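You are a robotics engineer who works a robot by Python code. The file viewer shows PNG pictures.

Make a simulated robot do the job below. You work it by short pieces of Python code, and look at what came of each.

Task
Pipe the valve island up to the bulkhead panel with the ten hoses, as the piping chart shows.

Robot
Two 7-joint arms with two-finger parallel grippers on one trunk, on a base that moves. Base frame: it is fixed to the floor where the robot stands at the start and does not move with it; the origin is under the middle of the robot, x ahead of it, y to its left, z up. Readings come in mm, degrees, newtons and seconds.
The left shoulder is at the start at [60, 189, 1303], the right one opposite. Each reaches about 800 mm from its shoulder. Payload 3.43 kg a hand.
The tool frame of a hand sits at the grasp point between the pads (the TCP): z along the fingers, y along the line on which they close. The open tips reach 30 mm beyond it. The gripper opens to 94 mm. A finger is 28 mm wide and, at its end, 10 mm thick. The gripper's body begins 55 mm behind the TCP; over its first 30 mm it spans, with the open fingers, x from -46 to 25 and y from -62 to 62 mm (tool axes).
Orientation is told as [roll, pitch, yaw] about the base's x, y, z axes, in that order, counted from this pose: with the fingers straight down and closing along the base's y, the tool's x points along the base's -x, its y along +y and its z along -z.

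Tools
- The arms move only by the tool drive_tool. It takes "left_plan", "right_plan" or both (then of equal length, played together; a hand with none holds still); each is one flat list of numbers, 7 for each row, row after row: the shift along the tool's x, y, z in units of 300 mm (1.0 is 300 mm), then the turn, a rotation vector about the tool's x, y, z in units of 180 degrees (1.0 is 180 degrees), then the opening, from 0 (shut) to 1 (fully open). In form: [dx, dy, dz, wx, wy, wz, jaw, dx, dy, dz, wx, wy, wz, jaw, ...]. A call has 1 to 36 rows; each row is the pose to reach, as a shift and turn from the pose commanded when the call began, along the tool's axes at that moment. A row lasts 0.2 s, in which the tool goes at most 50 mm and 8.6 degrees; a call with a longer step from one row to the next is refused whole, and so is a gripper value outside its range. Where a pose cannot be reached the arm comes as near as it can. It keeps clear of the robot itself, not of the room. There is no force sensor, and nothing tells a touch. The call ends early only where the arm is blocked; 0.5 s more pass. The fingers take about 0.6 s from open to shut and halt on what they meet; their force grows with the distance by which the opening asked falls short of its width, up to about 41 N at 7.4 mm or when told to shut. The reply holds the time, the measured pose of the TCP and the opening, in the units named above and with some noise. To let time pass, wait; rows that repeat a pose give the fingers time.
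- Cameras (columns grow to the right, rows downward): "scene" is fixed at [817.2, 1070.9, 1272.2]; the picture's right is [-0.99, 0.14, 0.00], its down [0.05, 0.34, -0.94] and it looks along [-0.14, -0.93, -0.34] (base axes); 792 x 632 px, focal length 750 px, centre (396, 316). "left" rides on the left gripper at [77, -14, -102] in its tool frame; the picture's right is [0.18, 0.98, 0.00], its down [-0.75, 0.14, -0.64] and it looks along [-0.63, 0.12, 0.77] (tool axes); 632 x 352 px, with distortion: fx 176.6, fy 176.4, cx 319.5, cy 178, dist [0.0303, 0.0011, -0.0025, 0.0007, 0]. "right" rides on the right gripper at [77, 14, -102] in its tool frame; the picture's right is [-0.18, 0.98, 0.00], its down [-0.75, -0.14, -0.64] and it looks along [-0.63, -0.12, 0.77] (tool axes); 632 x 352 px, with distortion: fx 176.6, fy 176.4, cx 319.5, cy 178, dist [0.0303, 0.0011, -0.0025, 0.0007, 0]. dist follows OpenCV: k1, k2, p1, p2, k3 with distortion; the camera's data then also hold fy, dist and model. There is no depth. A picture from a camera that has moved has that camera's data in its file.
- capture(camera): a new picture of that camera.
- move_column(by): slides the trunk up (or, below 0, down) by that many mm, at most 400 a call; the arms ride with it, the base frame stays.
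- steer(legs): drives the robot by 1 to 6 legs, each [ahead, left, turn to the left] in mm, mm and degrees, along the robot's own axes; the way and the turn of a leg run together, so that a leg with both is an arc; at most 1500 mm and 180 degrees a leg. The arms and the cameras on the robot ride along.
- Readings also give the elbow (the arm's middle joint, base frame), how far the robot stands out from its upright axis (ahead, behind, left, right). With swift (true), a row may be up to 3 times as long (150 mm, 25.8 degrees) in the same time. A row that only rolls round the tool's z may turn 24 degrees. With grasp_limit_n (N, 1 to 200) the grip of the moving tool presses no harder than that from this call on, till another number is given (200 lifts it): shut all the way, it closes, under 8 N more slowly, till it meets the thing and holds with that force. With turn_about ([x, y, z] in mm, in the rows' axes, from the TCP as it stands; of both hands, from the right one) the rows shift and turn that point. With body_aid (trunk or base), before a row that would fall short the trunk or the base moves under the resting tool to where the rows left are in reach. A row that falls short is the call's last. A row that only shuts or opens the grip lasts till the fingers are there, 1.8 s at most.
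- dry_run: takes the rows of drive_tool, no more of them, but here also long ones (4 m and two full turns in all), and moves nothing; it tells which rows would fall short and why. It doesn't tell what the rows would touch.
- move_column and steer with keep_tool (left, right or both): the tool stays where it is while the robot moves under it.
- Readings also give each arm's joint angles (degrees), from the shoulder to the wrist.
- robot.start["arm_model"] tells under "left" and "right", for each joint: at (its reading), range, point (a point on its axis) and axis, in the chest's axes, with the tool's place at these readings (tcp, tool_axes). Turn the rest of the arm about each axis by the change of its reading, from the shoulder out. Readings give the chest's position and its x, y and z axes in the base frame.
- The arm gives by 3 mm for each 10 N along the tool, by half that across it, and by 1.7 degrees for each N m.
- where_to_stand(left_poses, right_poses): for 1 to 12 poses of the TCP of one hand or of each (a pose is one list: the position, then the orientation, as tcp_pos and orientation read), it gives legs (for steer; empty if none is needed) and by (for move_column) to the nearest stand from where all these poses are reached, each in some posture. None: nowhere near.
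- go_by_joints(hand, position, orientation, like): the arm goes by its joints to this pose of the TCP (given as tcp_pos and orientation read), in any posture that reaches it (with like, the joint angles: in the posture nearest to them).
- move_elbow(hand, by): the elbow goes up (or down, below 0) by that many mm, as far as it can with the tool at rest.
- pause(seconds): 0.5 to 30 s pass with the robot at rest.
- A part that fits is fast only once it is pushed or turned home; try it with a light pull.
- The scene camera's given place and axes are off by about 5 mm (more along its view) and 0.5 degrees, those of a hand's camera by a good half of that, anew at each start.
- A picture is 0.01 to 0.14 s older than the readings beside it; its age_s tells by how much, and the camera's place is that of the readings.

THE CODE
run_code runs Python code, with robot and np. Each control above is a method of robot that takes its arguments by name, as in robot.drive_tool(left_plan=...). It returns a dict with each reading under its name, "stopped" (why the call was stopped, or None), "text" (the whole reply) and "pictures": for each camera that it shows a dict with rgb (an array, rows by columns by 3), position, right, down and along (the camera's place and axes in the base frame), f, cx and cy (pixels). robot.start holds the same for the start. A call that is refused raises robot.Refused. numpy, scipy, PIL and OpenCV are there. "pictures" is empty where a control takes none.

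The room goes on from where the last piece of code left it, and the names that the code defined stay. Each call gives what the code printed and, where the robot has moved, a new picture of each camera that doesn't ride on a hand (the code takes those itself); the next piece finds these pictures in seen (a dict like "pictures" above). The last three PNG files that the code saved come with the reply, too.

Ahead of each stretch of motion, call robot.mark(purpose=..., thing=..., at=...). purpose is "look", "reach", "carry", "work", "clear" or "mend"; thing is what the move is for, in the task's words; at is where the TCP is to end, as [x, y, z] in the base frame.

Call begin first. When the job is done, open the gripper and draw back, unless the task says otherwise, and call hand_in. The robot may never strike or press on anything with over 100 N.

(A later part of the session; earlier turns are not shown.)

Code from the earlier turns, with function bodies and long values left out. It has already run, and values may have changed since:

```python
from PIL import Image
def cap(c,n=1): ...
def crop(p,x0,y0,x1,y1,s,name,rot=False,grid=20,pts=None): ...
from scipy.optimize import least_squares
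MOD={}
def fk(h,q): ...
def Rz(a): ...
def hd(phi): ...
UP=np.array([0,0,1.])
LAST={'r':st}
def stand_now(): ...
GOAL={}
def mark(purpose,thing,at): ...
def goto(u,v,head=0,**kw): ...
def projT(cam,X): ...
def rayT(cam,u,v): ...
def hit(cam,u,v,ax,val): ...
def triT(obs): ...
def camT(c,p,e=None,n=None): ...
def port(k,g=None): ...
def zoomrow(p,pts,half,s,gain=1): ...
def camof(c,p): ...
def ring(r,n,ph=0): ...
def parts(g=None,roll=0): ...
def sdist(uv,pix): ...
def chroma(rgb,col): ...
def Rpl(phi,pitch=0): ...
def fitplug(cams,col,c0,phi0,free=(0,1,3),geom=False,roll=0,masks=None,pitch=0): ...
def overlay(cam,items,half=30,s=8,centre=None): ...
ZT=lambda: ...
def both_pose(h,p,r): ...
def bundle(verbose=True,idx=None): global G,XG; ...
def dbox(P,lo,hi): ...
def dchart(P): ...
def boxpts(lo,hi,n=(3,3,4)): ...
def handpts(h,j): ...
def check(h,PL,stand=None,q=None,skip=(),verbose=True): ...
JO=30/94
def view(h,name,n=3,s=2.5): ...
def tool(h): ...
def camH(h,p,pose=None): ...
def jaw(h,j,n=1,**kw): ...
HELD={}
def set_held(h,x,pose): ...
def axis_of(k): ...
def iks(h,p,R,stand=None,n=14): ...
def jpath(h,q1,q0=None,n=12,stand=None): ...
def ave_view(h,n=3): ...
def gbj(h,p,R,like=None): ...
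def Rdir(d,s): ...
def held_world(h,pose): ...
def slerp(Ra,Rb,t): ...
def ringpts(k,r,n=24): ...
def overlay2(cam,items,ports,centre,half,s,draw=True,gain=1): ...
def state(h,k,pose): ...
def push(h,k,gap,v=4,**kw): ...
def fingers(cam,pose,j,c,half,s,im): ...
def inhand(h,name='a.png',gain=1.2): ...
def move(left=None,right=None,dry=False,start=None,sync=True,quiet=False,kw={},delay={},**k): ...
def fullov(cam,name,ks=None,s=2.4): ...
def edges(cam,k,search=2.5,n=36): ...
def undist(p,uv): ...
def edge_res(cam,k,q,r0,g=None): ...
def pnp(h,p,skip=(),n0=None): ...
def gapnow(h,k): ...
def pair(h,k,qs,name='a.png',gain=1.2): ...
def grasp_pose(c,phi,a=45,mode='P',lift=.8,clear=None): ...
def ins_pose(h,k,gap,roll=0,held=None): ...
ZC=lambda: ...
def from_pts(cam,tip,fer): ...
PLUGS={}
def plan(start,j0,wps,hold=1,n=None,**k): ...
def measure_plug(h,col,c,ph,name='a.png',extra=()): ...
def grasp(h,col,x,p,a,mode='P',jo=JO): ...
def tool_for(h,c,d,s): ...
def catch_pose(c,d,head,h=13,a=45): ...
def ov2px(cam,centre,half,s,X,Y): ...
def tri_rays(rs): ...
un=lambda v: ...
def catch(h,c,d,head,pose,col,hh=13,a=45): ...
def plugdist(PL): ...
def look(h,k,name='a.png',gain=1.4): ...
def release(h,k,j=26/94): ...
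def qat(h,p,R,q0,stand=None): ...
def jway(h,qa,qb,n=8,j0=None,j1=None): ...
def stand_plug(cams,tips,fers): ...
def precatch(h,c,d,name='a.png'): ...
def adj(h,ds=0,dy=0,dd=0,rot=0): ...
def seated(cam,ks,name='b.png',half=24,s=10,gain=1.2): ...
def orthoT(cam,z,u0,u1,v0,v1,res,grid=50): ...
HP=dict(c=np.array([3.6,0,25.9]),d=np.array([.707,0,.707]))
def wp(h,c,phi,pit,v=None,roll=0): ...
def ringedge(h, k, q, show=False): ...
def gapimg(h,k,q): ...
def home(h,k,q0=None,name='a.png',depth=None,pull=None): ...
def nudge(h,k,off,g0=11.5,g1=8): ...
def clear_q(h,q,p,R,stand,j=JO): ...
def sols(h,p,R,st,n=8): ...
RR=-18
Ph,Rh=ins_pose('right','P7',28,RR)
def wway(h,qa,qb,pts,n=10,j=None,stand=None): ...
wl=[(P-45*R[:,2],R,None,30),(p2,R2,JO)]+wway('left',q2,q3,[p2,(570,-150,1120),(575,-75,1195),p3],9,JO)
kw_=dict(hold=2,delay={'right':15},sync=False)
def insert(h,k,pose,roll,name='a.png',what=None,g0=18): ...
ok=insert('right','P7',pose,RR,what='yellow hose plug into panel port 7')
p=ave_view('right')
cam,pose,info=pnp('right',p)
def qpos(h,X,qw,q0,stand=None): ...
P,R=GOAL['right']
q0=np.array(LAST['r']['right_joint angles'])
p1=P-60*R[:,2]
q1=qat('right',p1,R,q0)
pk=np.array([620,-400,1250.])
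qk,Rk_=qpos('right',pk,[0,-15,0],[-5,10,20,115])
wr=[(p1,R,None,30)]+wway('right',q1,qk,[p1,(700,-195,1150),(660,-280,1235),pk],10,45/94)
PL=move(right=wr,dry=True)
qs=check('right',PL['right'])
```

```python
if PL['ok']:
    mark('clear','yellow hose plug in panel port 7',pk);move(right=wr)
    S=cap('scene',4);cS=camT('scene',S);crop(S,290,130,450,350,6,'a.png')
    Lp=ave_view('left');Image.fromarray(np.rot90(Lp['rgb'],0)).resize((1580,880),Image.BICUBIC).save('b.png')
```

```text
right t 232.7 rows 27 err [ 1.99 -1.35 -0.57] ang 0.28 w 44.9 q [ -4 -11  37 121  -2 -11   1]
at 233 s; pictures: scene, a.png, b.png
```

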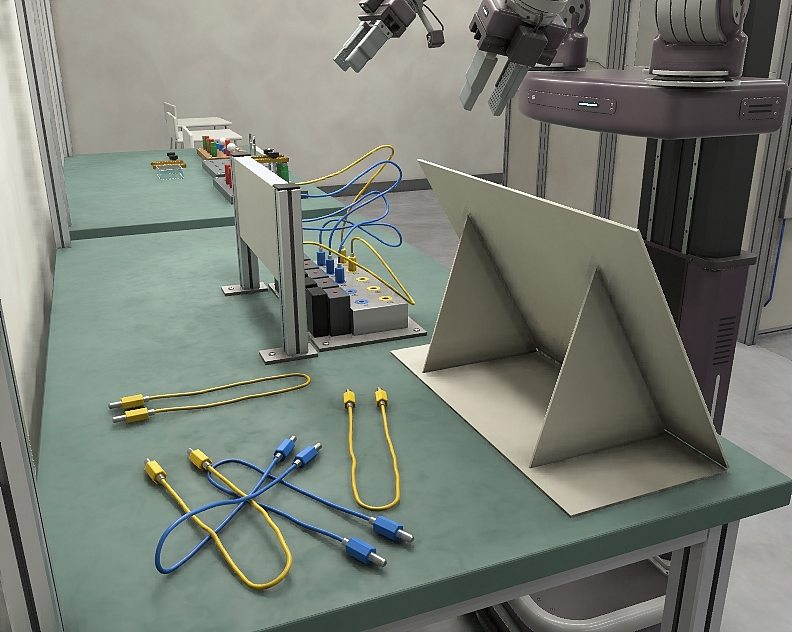

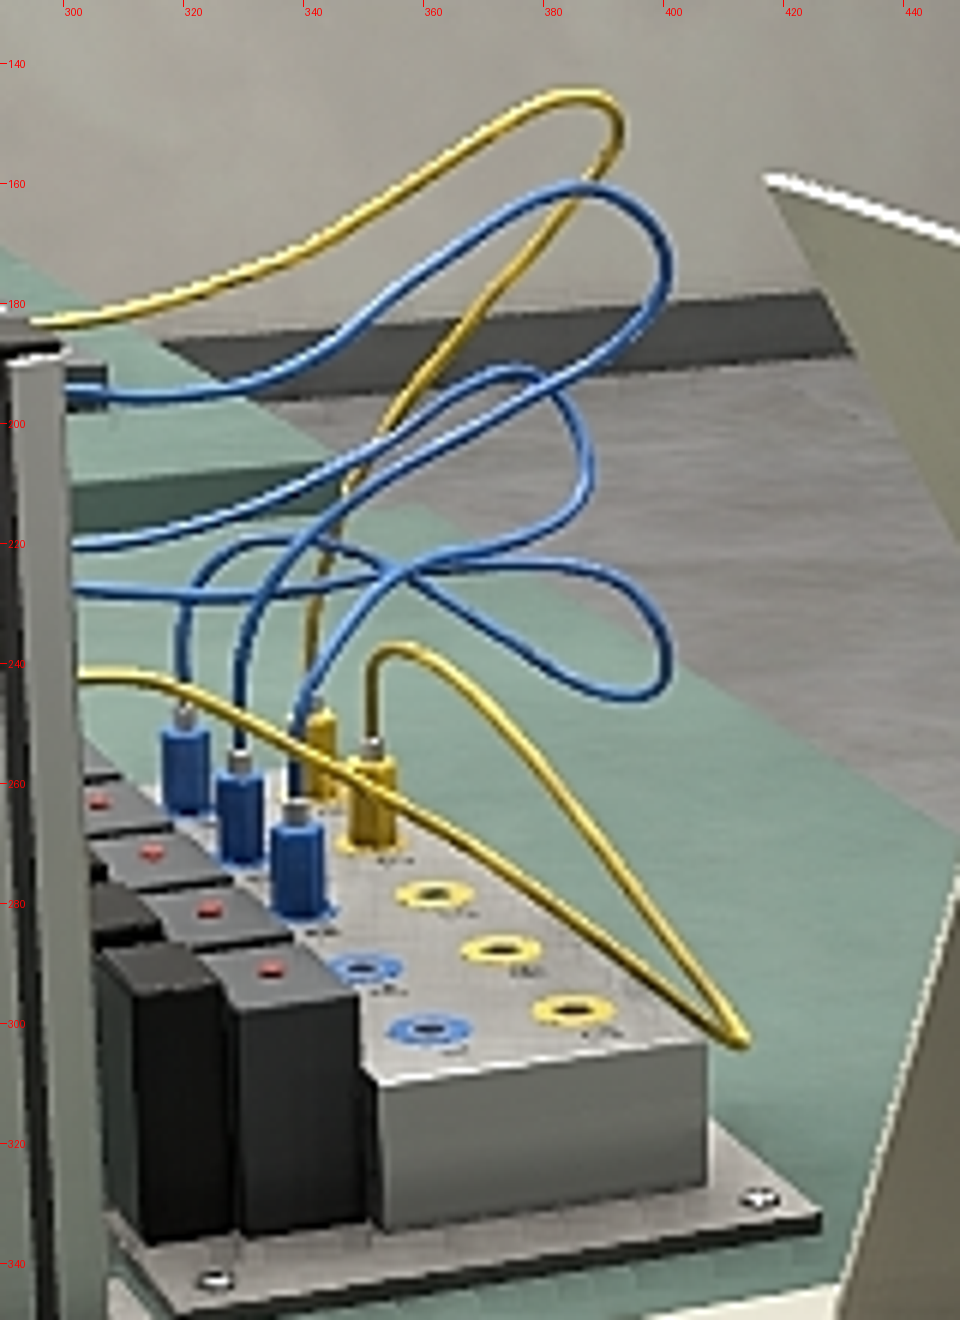

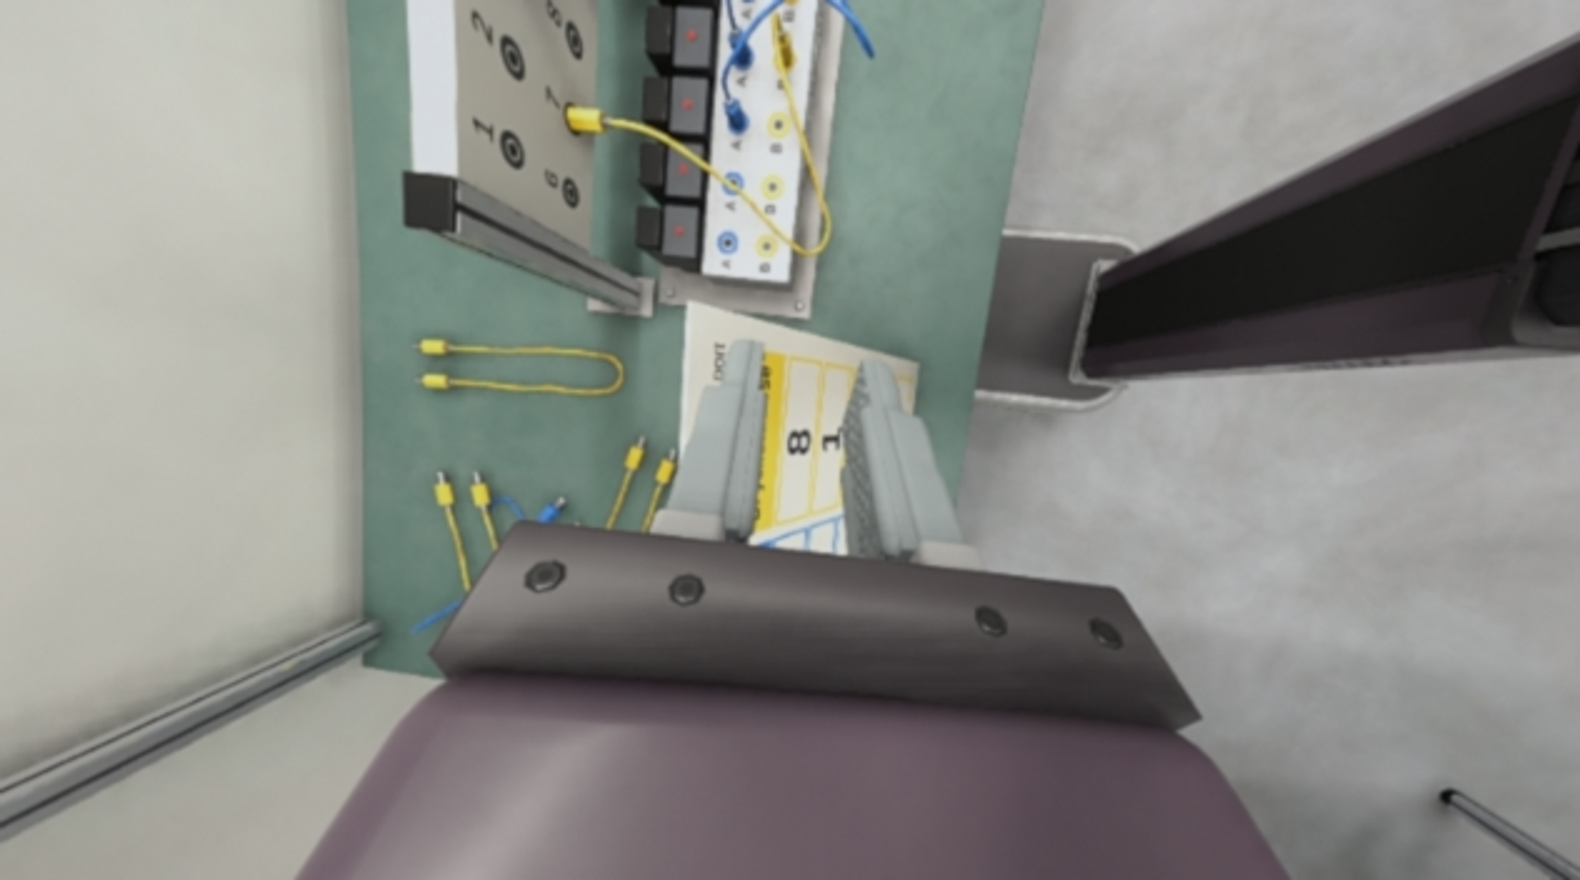

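```python
def trace(camA,ptsA,camB,polyB):
    polyB=np.array(polyB,float);PB=np.concatenate([np.linspace(a,b,25) for a,b in zip(polyB[:-1],polyB[1:])]);out=[]
    for u,v in ptsA:
        o,d=rayT(camA,u,v);X=o+np.outer(np.arange(60,700,1.),d);uv=projT(camB,X);D=np.linalg.norm(uv[:,None]-PB[None],axis=2).min(1);i=D.argmin();out.append(np.r_[X[i],D[i]])
    return np.array(out)
cLp,_,info=pnp('left',Lp);print(info)
f=lambda P:[(a/2.5-.5,b/2.5-.5) for a,b in P]
print(trace(cLp,f([(776,25),(790,95),(808,150),(828,215),(822,248)]),cS,[(351,240),(355,237),(365,242),(385,263),(405,292),(413,302)]).round(1))
print(trace(cLp,f([(805,250),(780,228),(735,182),(690,150),(640,127)]),cS,[(413,302),(400,294),(380,280),(350,260),(320,245),(302,241),(290,241)]).round(1))
print({k:port(k).round() for k in ('A1','A2','B1','B2','B3')})
```

```text
({'A1': 36, 'A2': 20, 'B1': 30, 'B2': 36, 'B3': 28, 'P1': 34, 'P2': 32, 'P6': 24, 'P8': 26}, 0.08, array([-0.32, -0.14, -0.28, -0.01,  0.06,  0.02,  0.19, -0.16]))
[[ 667.8 -284.   965.5    0.2]
 [ 654.  -245.5  953.     0.4]
 [ 638.  -218.1  930.7    0.3]
 [ 617.8 -183.2  890.2    0.2]
 [ 619.8 -153.6  888.8    1.1]]
[[ 634.6 -147.   900.     0.2]
 [ 657.6 -158.7  917.1    0.3]
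 [ 694.6 -181.7  945.9    0.2]
 [ 727.2 -193.2  967.1    0.5]
 [ 760.2 -197.1  985.5    0.2]]
{'A1': array([ 708., -145.,  906.]), 'A2': array([ 709., -197.,  906.]), 'B1': array([ 670., -145.,  906.]), 'B2': array([ 671., -197.,  906.]), 'B3': array([ 671., -249.,  906.])}
at 233 s; pictures: none, as the robot has not moved
```

```python
cY,phY=PLUGS['Y2a'];pg,Rg=grasp_pose(cY,phY,55,'P');print(sols('left',pg,Rg,(355,-30,0,1305)))
mark('reach','yellow hose plug behind the chart',pg+[0,0,45])
goto(355,-30,0)
P0,R0=tool('left')
wl=[((805,150,1120),slerp(R0,Rg,.6),JO),(pg+[0,0,45],Rg,JO)]
PL=move(left=wl+[(pg,Rg,JO)],dry=True);qs=check('left',PL['left']);print(qs[::2].round())
```

```text
[([7, 75, 18, 69, 48, 45, 24], (55, 'body/table')), ([7, 65, 43, 47, -136, -50, -149], (55, 'body/table'))]
t 235.3 stopped None stand [ 351.7  -36.8    0.3 1317.2]
  left [ 768.45  206.43 1215.76] z [ 0.16 -0.53 -0.83] x [-0.13 -0.85  0.52] w 29.8 q [26  6 37 95 41 56 31]
  right [ 805.64 -194.01 1248.37] z [ 0.7   0.05 -0.71] x [-0.71 -0.05 -0.7 ] w 44.9 q [ -4 -11  37 121  -2 -11   1]
11 rows: every row is in reach
left ik worst 0.2 end q [ 8 75 25 59 46 47 27] near: [(('fing', 'table'), 0, 9)]
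[[ 25.  16.  25. 101.  42.  54.  29.]
 [ 18.  28.  26.  92.  42.  52.  30.]
 [ 13.  42.  27.  83.  44.  49.  29.]
 [ 10.  57.  28.  73.  45.  47.  27.]
 [  8.  72.  25.  61.  46.  47.  27.]
 [  8.  75.  25.  59.  46.  47.  27.]]
at 235 s; pictures: scene
```

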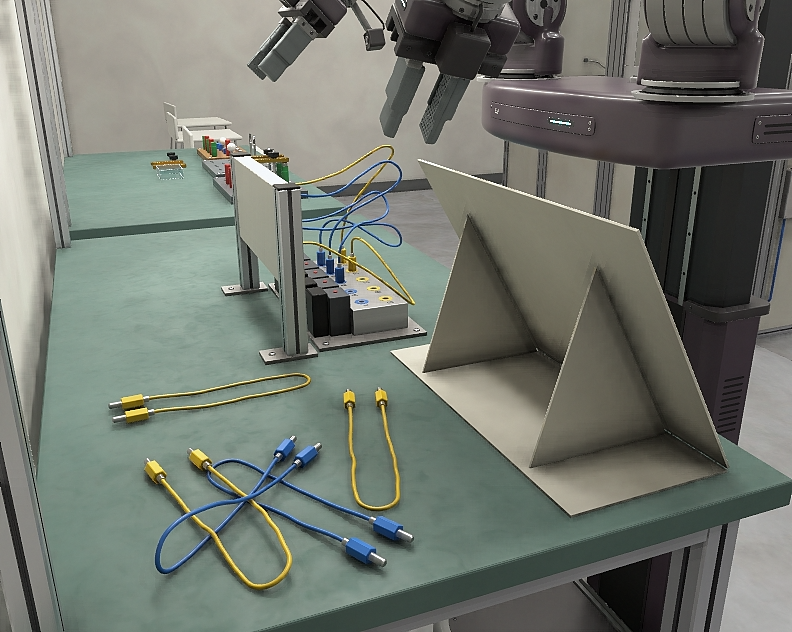

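```python
move(left=wl,hold=2)
x,p=measure_plug('left','yellow',cY,phY)
```

```text
left t 238.2 rows 11 err [0.05 0.74 1.27] ang 0.29 w 29.8 q [ 8 60 37 60 45 49 29]
plug [ 803.5    83.78  867.55 -106.11] rms 0.103
at 238 s; pictures: scene, a.png
```

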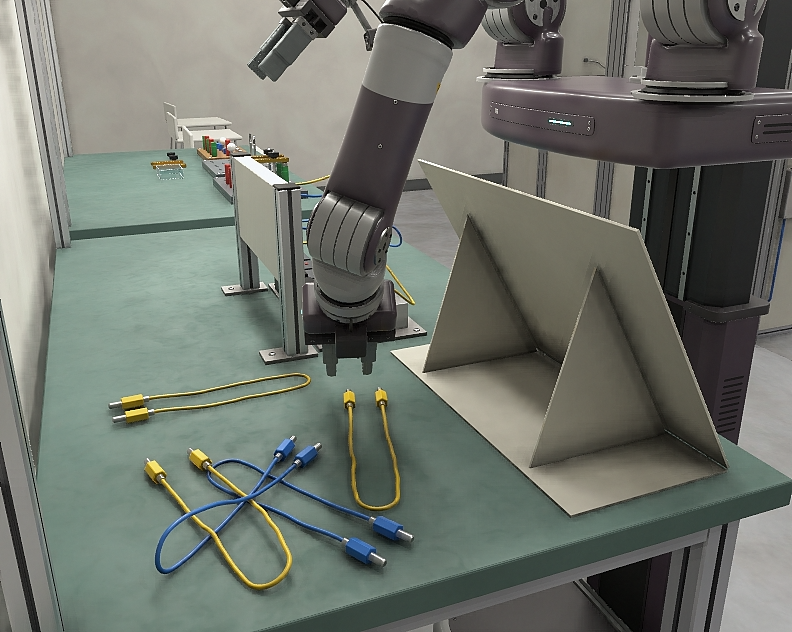

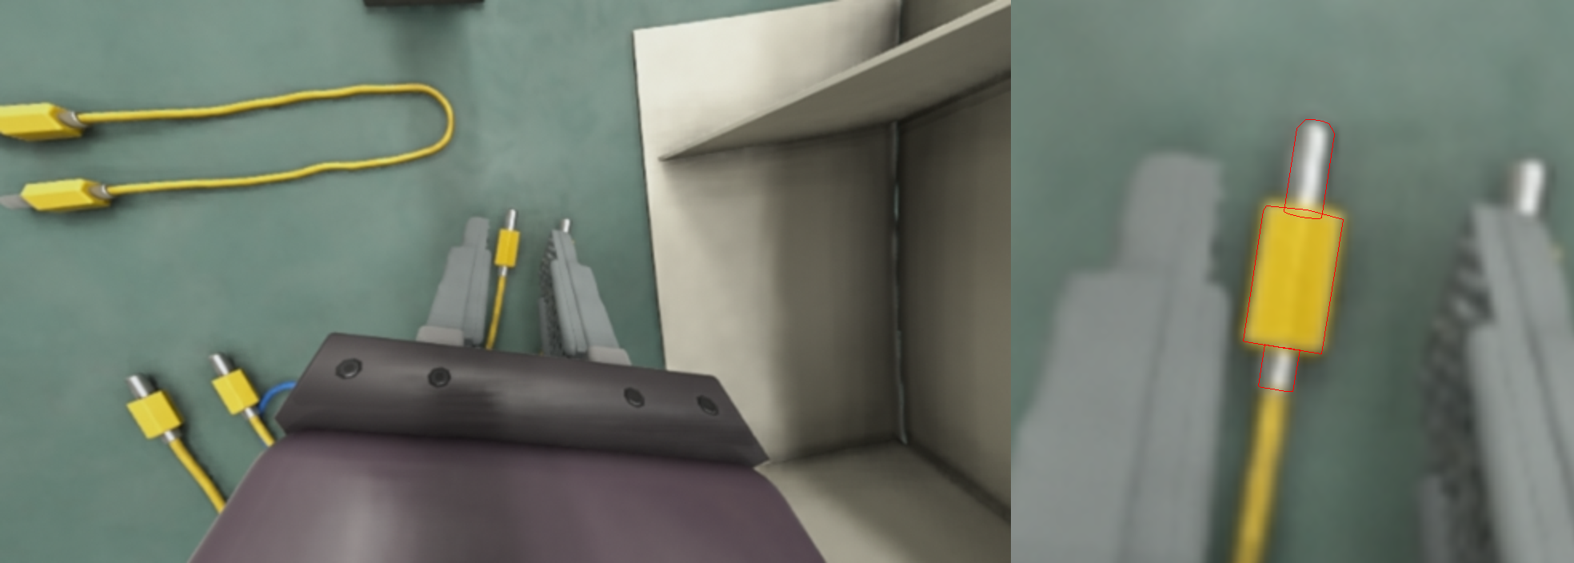

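```python
ok=grasp('left','yellow',x,p,55,mode='P');print(ok,HELD['left'])
wl=[wp('left',(803,87,915),-106,0,25),wp('left',(815,110,1070),-82,0),wp('left',(845,65,1250),-48,5),wp('left',(878,12,1372),-24,12,30)]
PL=move(left=wl,dry=True,smooth=3);qs=check('left',PL['left']);print(qs[::2].round())
```

```text
left t 239.4 rows 5 err [ 0.17 -0.78 -0.3 ] ang 0.18 w 29.8 q [ 7 70 35 53 45 48 28]
plug now [ 803.36   83.44  867.55 -105.66] 0.096 in tool [ 0.79  0.45 30.38]
left width 11.9 None
height offsets [np.float64(0.0), np.float64(-0.3), np.float64(0.27)]
left holds at [ 0.63  0.   30.63] angle 55.0
True {'c': array([ 0.63,  0.  , 30.63]), 'd': array([0.82, 0.  , 0.57]), 'col': 'yellow'}
19 rows: every row is in reach
left ik worst 0.2 end q [-13   1   8 109  29  18 145] near: [(('fing', 'table'), 4, 0)]
[[  8.  71.  33.  52.  44.  49.  29.]
 [  8.  63.  36.  57.  44.  49.  29.]
 [ 11.  47.  39.  69.  48.  48.  33.]
 [ 12.  30.  41.  81.  53.  46.  41.]
 [ 11.  15.  39.  92.  59.  43.  52.]
 [  6.   4.  34.  99.  63.  38.  70.]
 [  0.  -1.  28. 104.  61.  31.  89.]
 [ -7.  -2.  18. 107.  50.  22. 114.]
 [-12.   1.   9. 109.  32.  18. 141.]
 [-13.   1.   8. 109.  29.  18. 145.]]
at 240 s; pictures: scene, a.png
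```

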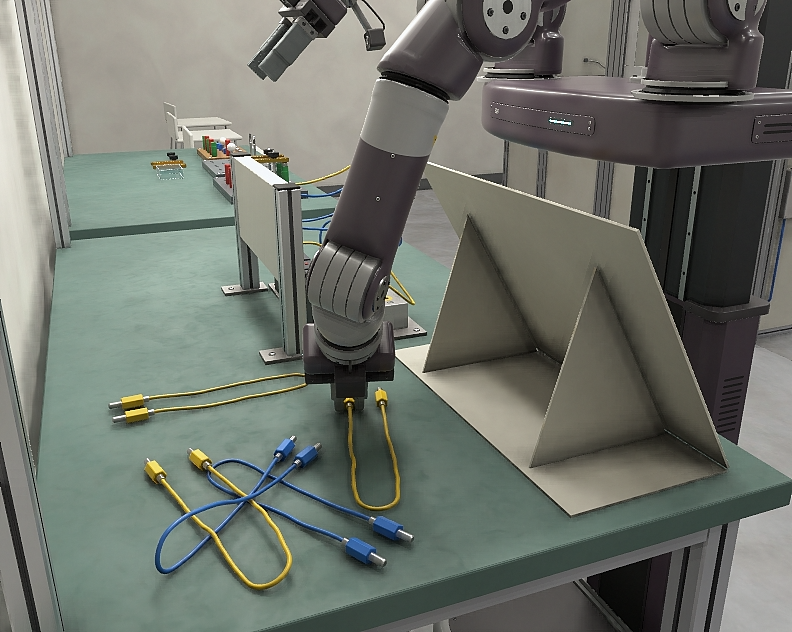

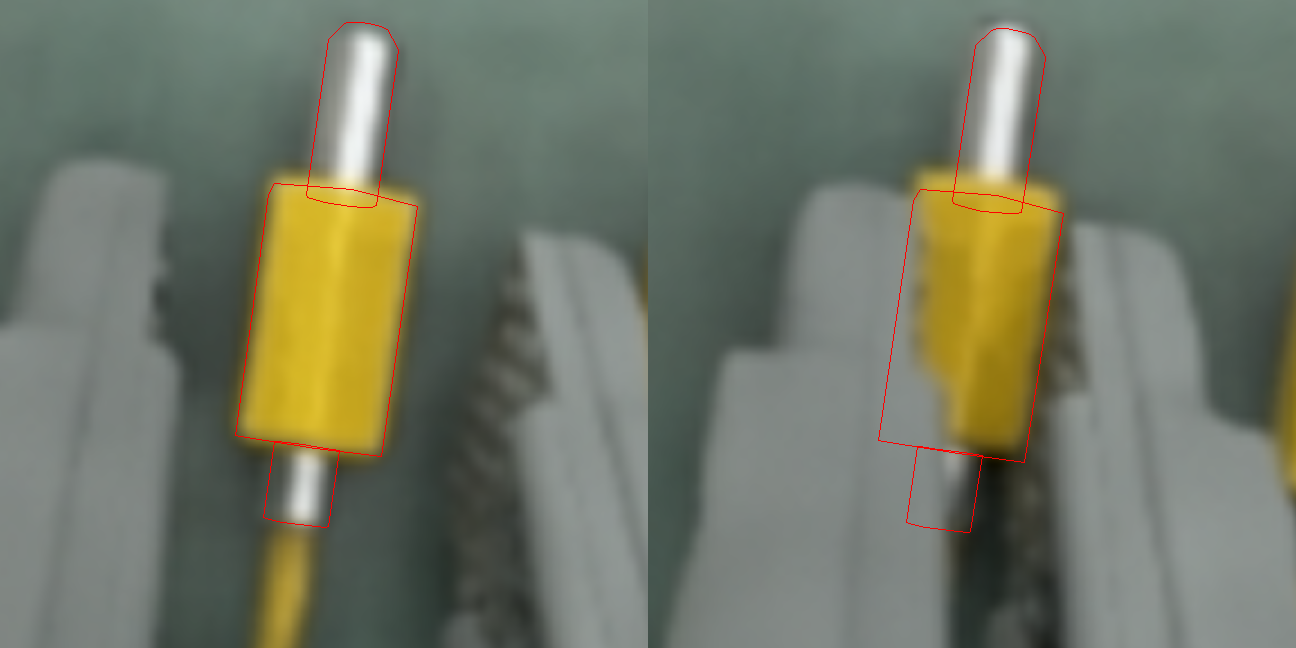

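```python
adj('left',dd=.8)
wl=[wp('left',(803,87,915),-106,0,25),wp('left',(812,105,1070),-90,0),wp('left',(830,55,1250),-66,10),wp('left',(850,-8,1385),-52,22,30)]
PL=move(left=wl,dry=True,smooth=3);qs=check('left',PL['left']);print(qs[::2].round())
stW=(177,-235,0,1317)
w=wp('left',(612,-185,1273),-50,8);print(sols('left',w[0],w[1],stW))
for rl in (0,10,20): print(rl,sols('left',*ins_pose('left','P4',0,rl),stW))
for hdg in (25,10): print('catch',hdg,sols('right',*catch_pose(np.array([565,-135,886.]),-UP,hdg),stW))
for hdg in (-25,-15,0): print('B3',hdg,sols('right',*ins_pose('right','B3',0,-hdg,HP),stW))
```

```text
19 rows: every row is in reach
left ik worst 0.2 end q [ -1  -7  27 100  71  44  81] near: [(('fing', 'table'), 4, 0)]
[[  8.  71.  33.  52.  44.  49.  29.]
 [  8.  63.  35.  57.  44.  49.  29.]
 [ 10.  48.  38.  68.  46.  49.  32.]
 [ 12.  32.  39.  79.  48.  50.  39.]
 [ 11.  19.  37.  88.  54.  52.  48.]
 [  9.   7.  35.  95.  60.  52.  59.]
 [  6.   0.  32.  98.  65.  50.  67.]
 [  2.  -5.  29.  99.  69.  47.  75.]
 [ -0.  -7.  27. 100.  71.  44.  80.]
 [ -1.  -7.  27. 100.  71.  44.  81.]]
[([-3, 0, 12, 126, 75, 31, 70], (106, 'fing/chart')), ([-3, 2, 9, 128, -105, -31, -111], (106, 'fing/chart'))]
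0 [([-31, 62, 3, 75, -64, 19, -91], (58, 'fing/postR')), ([-31, 64, 0, 77, 116, -19, 90], (58, 'fing/postR'))]
10 [([-34, 59, 17, 58, 124, -32, 76], (53, 'fing/postR')), ([-34, 78, -23, 81, -59, 31, -100], (53, 'fing/postR'))]
20 [([-37, 66, 12, 53, 125, -44, 70], (46, 'body/postR')), ([-37, 81, -20, 71, -57, 43, -107], (46, 'body/postR'))]
catch 25 [([-51, 40, 89, 41, 31, -36, -8], (47, 'fing/plate'))]
catch 10 [([-57, 45, 82, 41, -122, 37, 165], (39, 'body/chart')), ([-57, 63, 38, 82, 45, -47, 3], (39, 'body/chart'))]
B3 -25 [([-40, 51, 60, 51, -96, 40, 154], (33, 'fing/sol')), ([-40, 64, 29, 78, 74, -42, -13], (33, 'fing/sol'))]
B3 -15 [([-38, 41, 85, 31, -102, 35, 146], (36, 'fing/sol')), ([-38, 61, 32, 82, 56, -42, -6], (36, 'fing/sol'))]
B3 0 [([-32, 37, 84, 42, -135, 32, 163], (41, 'fing/plate')), ([-32, 59, 35, 87, 32, -45, 0], (41, 'fing/plate'))]
at 240 s; pictures: scene
```

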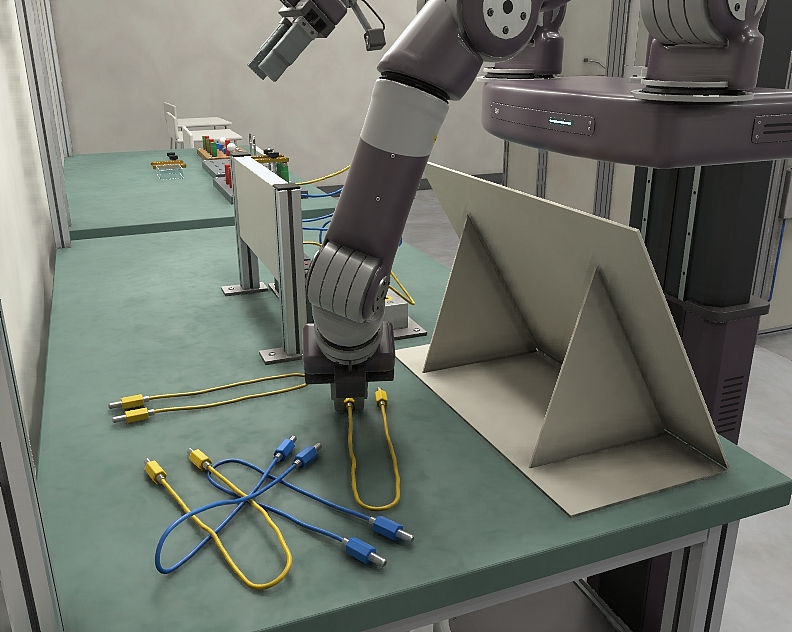

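```python
mark('carry','yellow hose',wl[-1][0]);move(left=wl,smooth=3)
S=cap('scene');cS=camT('scene',S);Rp=ave_view('right',1)
Image.fromarray(Rp['rgb']).resize((1264,704),Image.BICUBIC).save('a.png')
```

```text
left t 243.9 rows 19 err [-0.28 -1.92 -2.8 ] ang 0.08 w 11.7 q [ -2  -6  24 104  74  42  79]
at 246 s; pictures: scene, a.png
```

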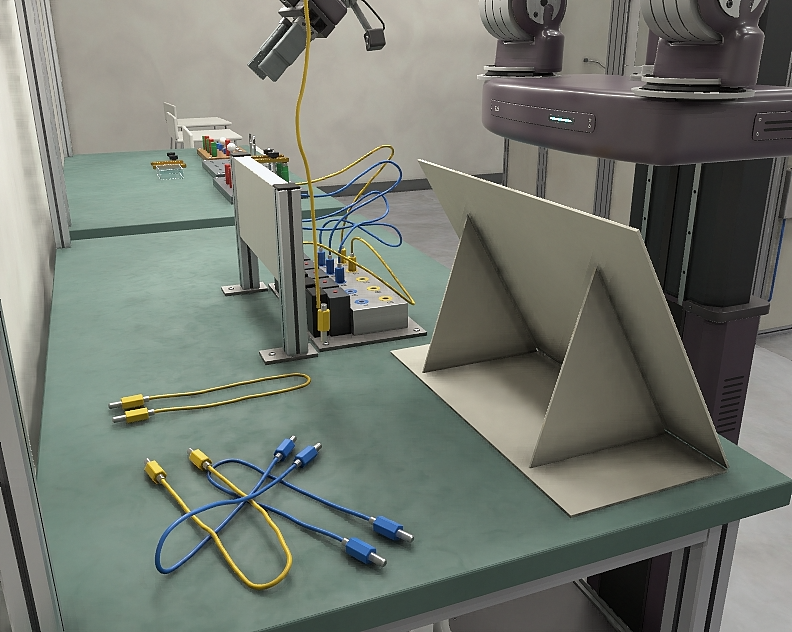

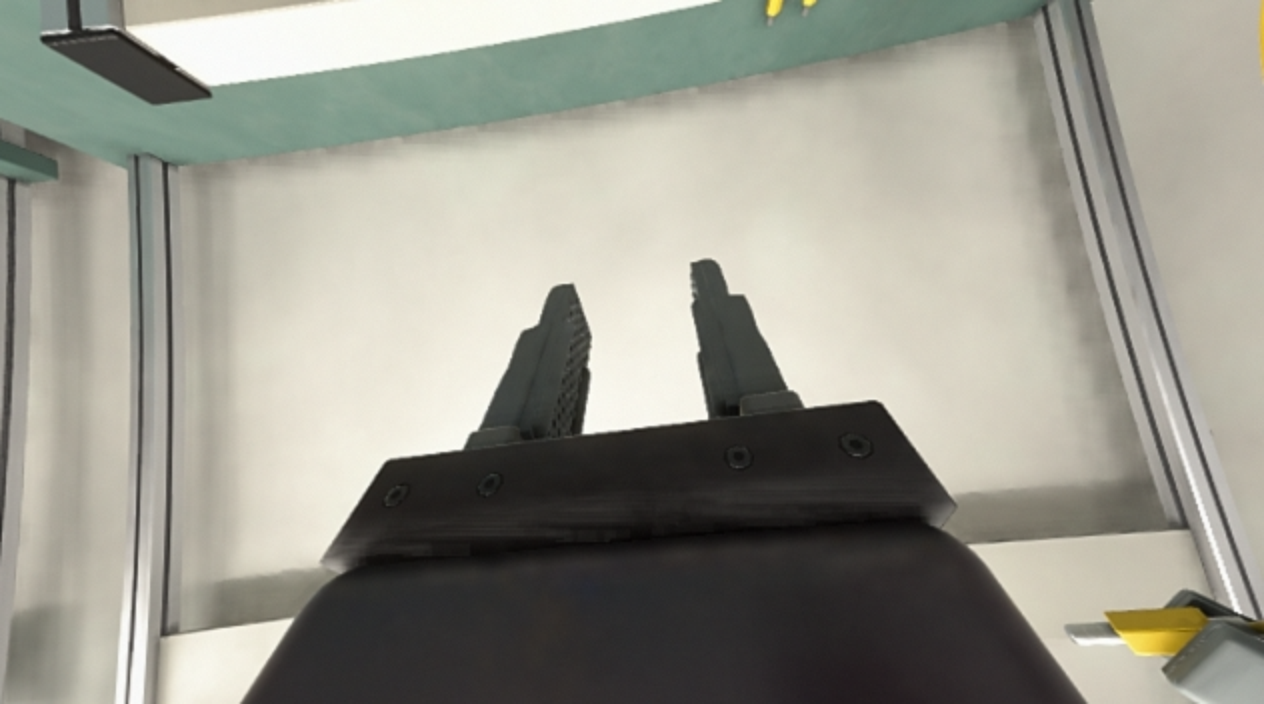

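```python
mark('carry','yellow hose',wl[-1][0]+[-175,-178,0]);goto(177,-215,0)
print(held_world('left',tool('left'))[0])
wl=[wp('left',(618,-182,1365),-52,20,30),wp('left',(607,-183,1300),-50,10,25),wp('left',(606,-184,1271),-50,8,10)]
HC=30;Rc_=catch_pose(np.array([560,-135,886.]),-UP,42)[1];P0,R0=tool('right')
wr=[((545,-330,1200),slerp(R0,Rc_,.7),45/94),((512,-280,1060),Rc_,45/94),((505,-235,975),Rc_,45/94)]
PL=move(left=wl,right=wr,dry=True,smooth=3);check('left',PL['left']);qs=check('right',PL['right']);print(qs[::2].round())
```

```text
t 248.9 stopped None stand [ 183.  -212.5   -0.3 1321.2]
  left [ 659.99 -169.   1399.82] z [ 0.51 -0.66 -0.54] x [ 0.33 -0.43  0.84] w 11.7 q [ -2  -6  24 104  73  42  79]
  right [ 631.9  -375.29 1249.5 ] z [ 0.7   0.05 -0.71] x [-0.71 -0.05 -0.7 ] w 44.9 q [ -4 -13  40 120  -2 -11   1]
[ 676.37 -190.2  1383.99]
13 rows: every row is in reach
left ik worst 0.3 end q [ -7 -13  32 117  73  29  75] near: []
right ik worst 0.3 end q [-24  25  80  91 -14 -60  -6] near: []
[[ -4. -13.  40. 120.  -4. -12.   3.]
 [ -2. -13.  40. 128. -28. -21.  16.]
 [ -1. -12.  46. 132. -37. -34.  11.]
 [ -5.  -3.  62. 123. -31. -47.  -2.]
 [-14.  12.  75. 106. -23. -57.  -7.]
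 [-23.  24.  80.  92. -15. -60.  -6.]
 [-24.  25.  80.  91. -14. -60.  -6.]]
at 253 s; pictures: scene
```

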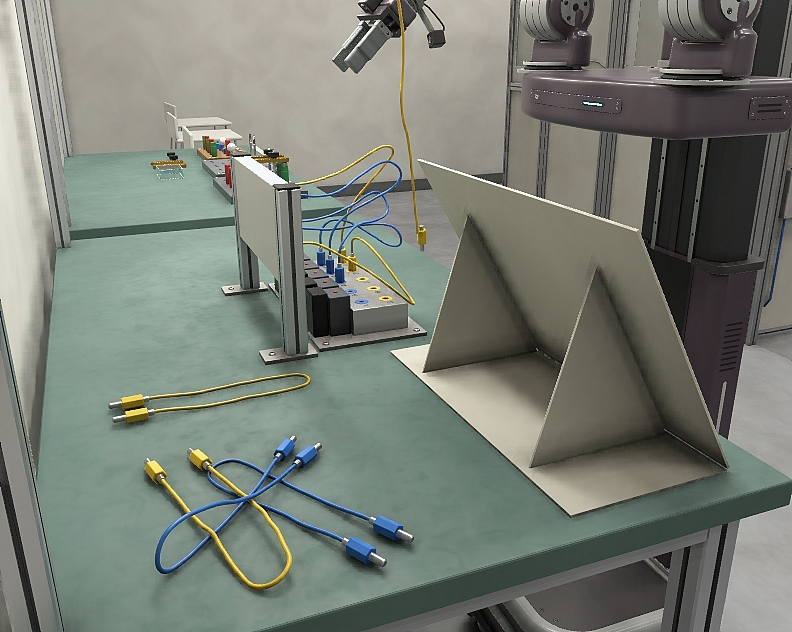

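```python
def yel(S,x0,y0,x1,y1):
    a=S['rgb'][y0:y1,x0:x1].astype(float);m=(a[...,0]+a[...,1])/2-a[...,2]>70;ys,xs=np.nonzero(m);return (xs.mean()+x0,ys.mean()+y0) if len(xs) else None
for i in range(8):
    S=cap('scene');print(yel(S,395,215,450,262),end=' ')
cS=camT('scene',S);print(hit(cS,422,238,1,-142));print(projT(cS,np.array([[568,-228,860],[568,-228,905],[575,-200,860.]])))
```

```text
(np.float64(417.9809523809524), np.float64(240.86666666666667)) (np.float64(417.9807692307692), np.float64(241.07692307692307)) (np.float64(417.98130841121497), np.float64(240.90654205607476)) (np.float64(417.86407766990294), np.float64(240.97087378640776)) (np.float64(417.9047619047619), np.float64(240.8095238095238)) (np.float64(417.86407766990294), np.float64(240.97087378640776)) (np.float64(417.9809523809524), np.float64(240.8857142857143)) (np.float64(417.98130841121497), np.float64(240.90654205607476)) [ 612.09 -142.    992.78]
[[425.35 301.16]
 [425.59 275.29]
 [428.28 306.95]]
at 257 s; pictures: none, as the robot has not moved
```

```python
wl=[wp('left',(625,-215,1372),-52,20,22),wp('left',(622,-275,1300),-50,10,22),wp('left',(626,-283,1271),-50,8,10)]
wr=[((545,-380,1200),slerp(R0,Rc_,.7),45/94),((512,-350,1060),Rc_,45/94),((505,-310,965),Rc_,45/94)]
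PL=move(left=wl,right=wr,dry=True,smooth=3);check('left',PL['left']);qs=check('right',PL['right'])
if PL['ok']:
    mark('carry','yellow hose',wl[-1][0]);move(left=wl,right=wr,smooth=3,hold=3)
    S=cap('scene',3);cS=camT('scene',S);Rp=ave_view('right');cR=camT('right',Rp)
    crop(S,380,240,470,330,12,'a.png',grid=10);Image.fromarray(Rp['rgb']).resize((1580,880),Image.BICUBIC).save('b.png')
```

```text
14 rows: every row is in reach
left ik worst 0.2 end q [-25  -2  28 109  74  17  89] near: []
right ik worst 0.2 end q [  1  30  79  92 -34 -61 -16] near: []
left t 260.9 rows 16 err [ 0.34  0.09 -0.86] ang 0.37 w 11.7 q [-26  -2  27 110  77  16  86]
right t 260.9 rows 16 err [ 0.61  0.51 -1.31] ang 0.28 w 44.9 q [  2  35  73  95 -33 -63 -18]
at 261 s; pictures: scene, a.png, b.png
```

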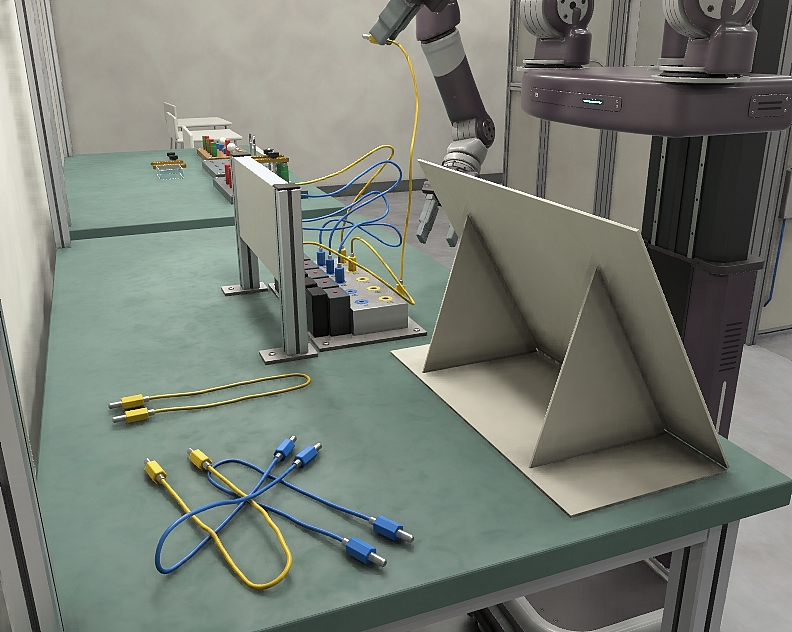

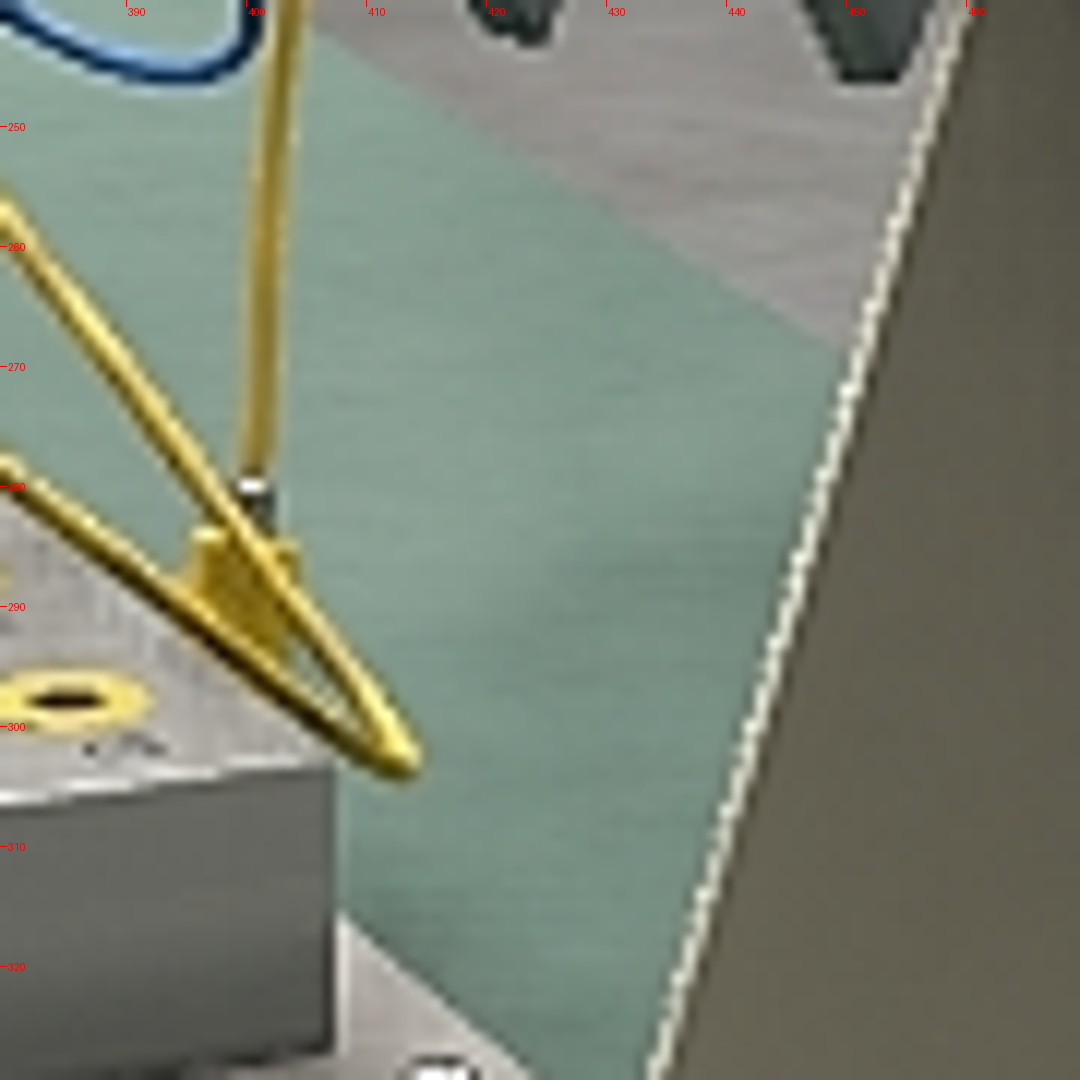

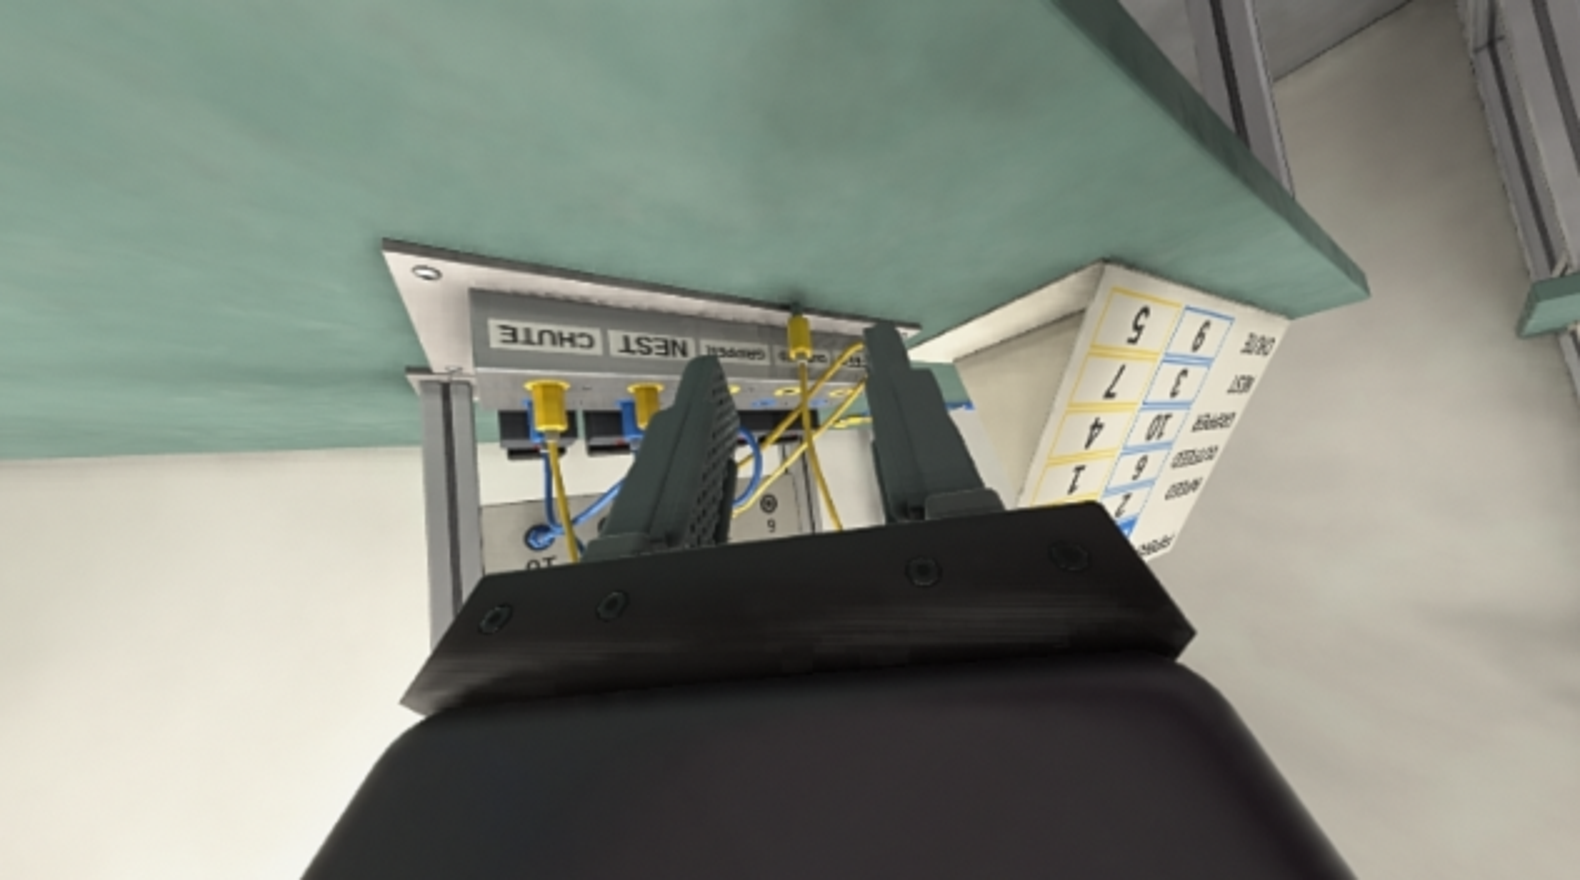

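```python
S=cap('scene',4);cS=camT('scene',S);Rp=ave_view('right',4);cR,poseR,info=pnp('right',Rp);print(info)
crop(S,385,270,420,310,24,'a.png',grid=5);crop(Rp,300,112,340,152,24,'b.png',grid=5)
```

```text
({'A2': 14}, 0.09, array([ 0.  , -0.02, -0.03, -0.  ,  0.  , -0.  ,  0.01,  0.  ]))
at 261 s; pictures: a.png, b.png
```

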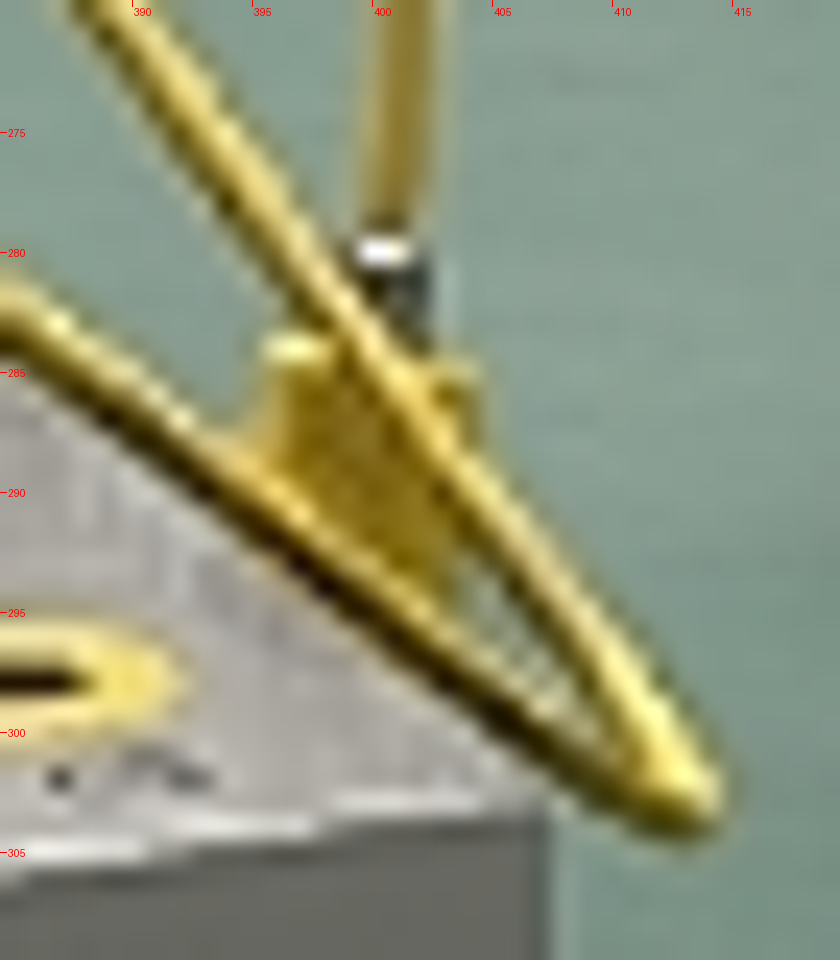

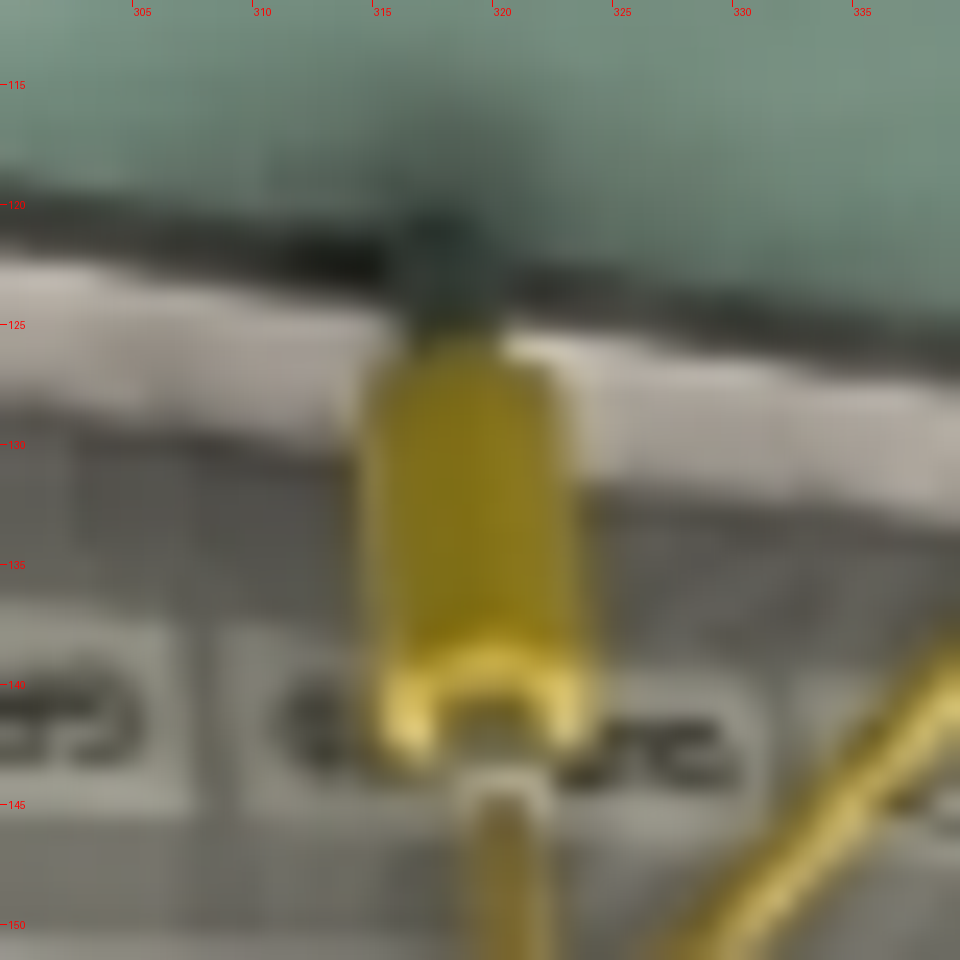

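```python
fer,e=triT([(cS,400.5,279.9),(cR,320.4,144.0)]);tip=hit(cR,317.8,121.0,2,ZT()+.5);db=un(tip-fer);print(fer,e,tip,np.linalg.norm(tip-fer),db)
cb=(tip+fer)/2-db*4.6
Image.fromarray(np.hstack([overlay2(cR,[(cb,Rdir(db,hd(0)))],[],cb,20,18,gain=1.2),overlay2(cS,[(cb,Rdir(db,hd(0)))],[],cb,20,18)])).save('a.png')
for HC in (40,25,12):
    pc,Rk=catch_pose(cb,db,HC);print(HC,pc.round(),Rk[:,2].round(2),sols('right',pc,Rk,stand_now())[:1])
```

```text
[ 613.53 -223.9   903.33] [0.6, 0.6] [ 625.44 -213.52  860.05] 46.07953523727261 [ 0.26  0.23 -0.94]
40 [ 600. -235.  900.] [ 0.69  0.59 -0.42] [([-13, 71, 54, 70, -26, -79, -7], (-11, 'cam/table'))]
25 [ 598. -231.  900.] [ 0.8   0.42 -0.43] [([-24, 66, 64, 64, -4, -78, 5], (-7, 'cam/table'))]
12 [ 596. -227.  901.] [ 0.85  0.26 -0.46] [([-34, 58, 80, 48, 16, -69, 13], (0, 'cam/table'))]
at 261 s; pictures: a.png
```

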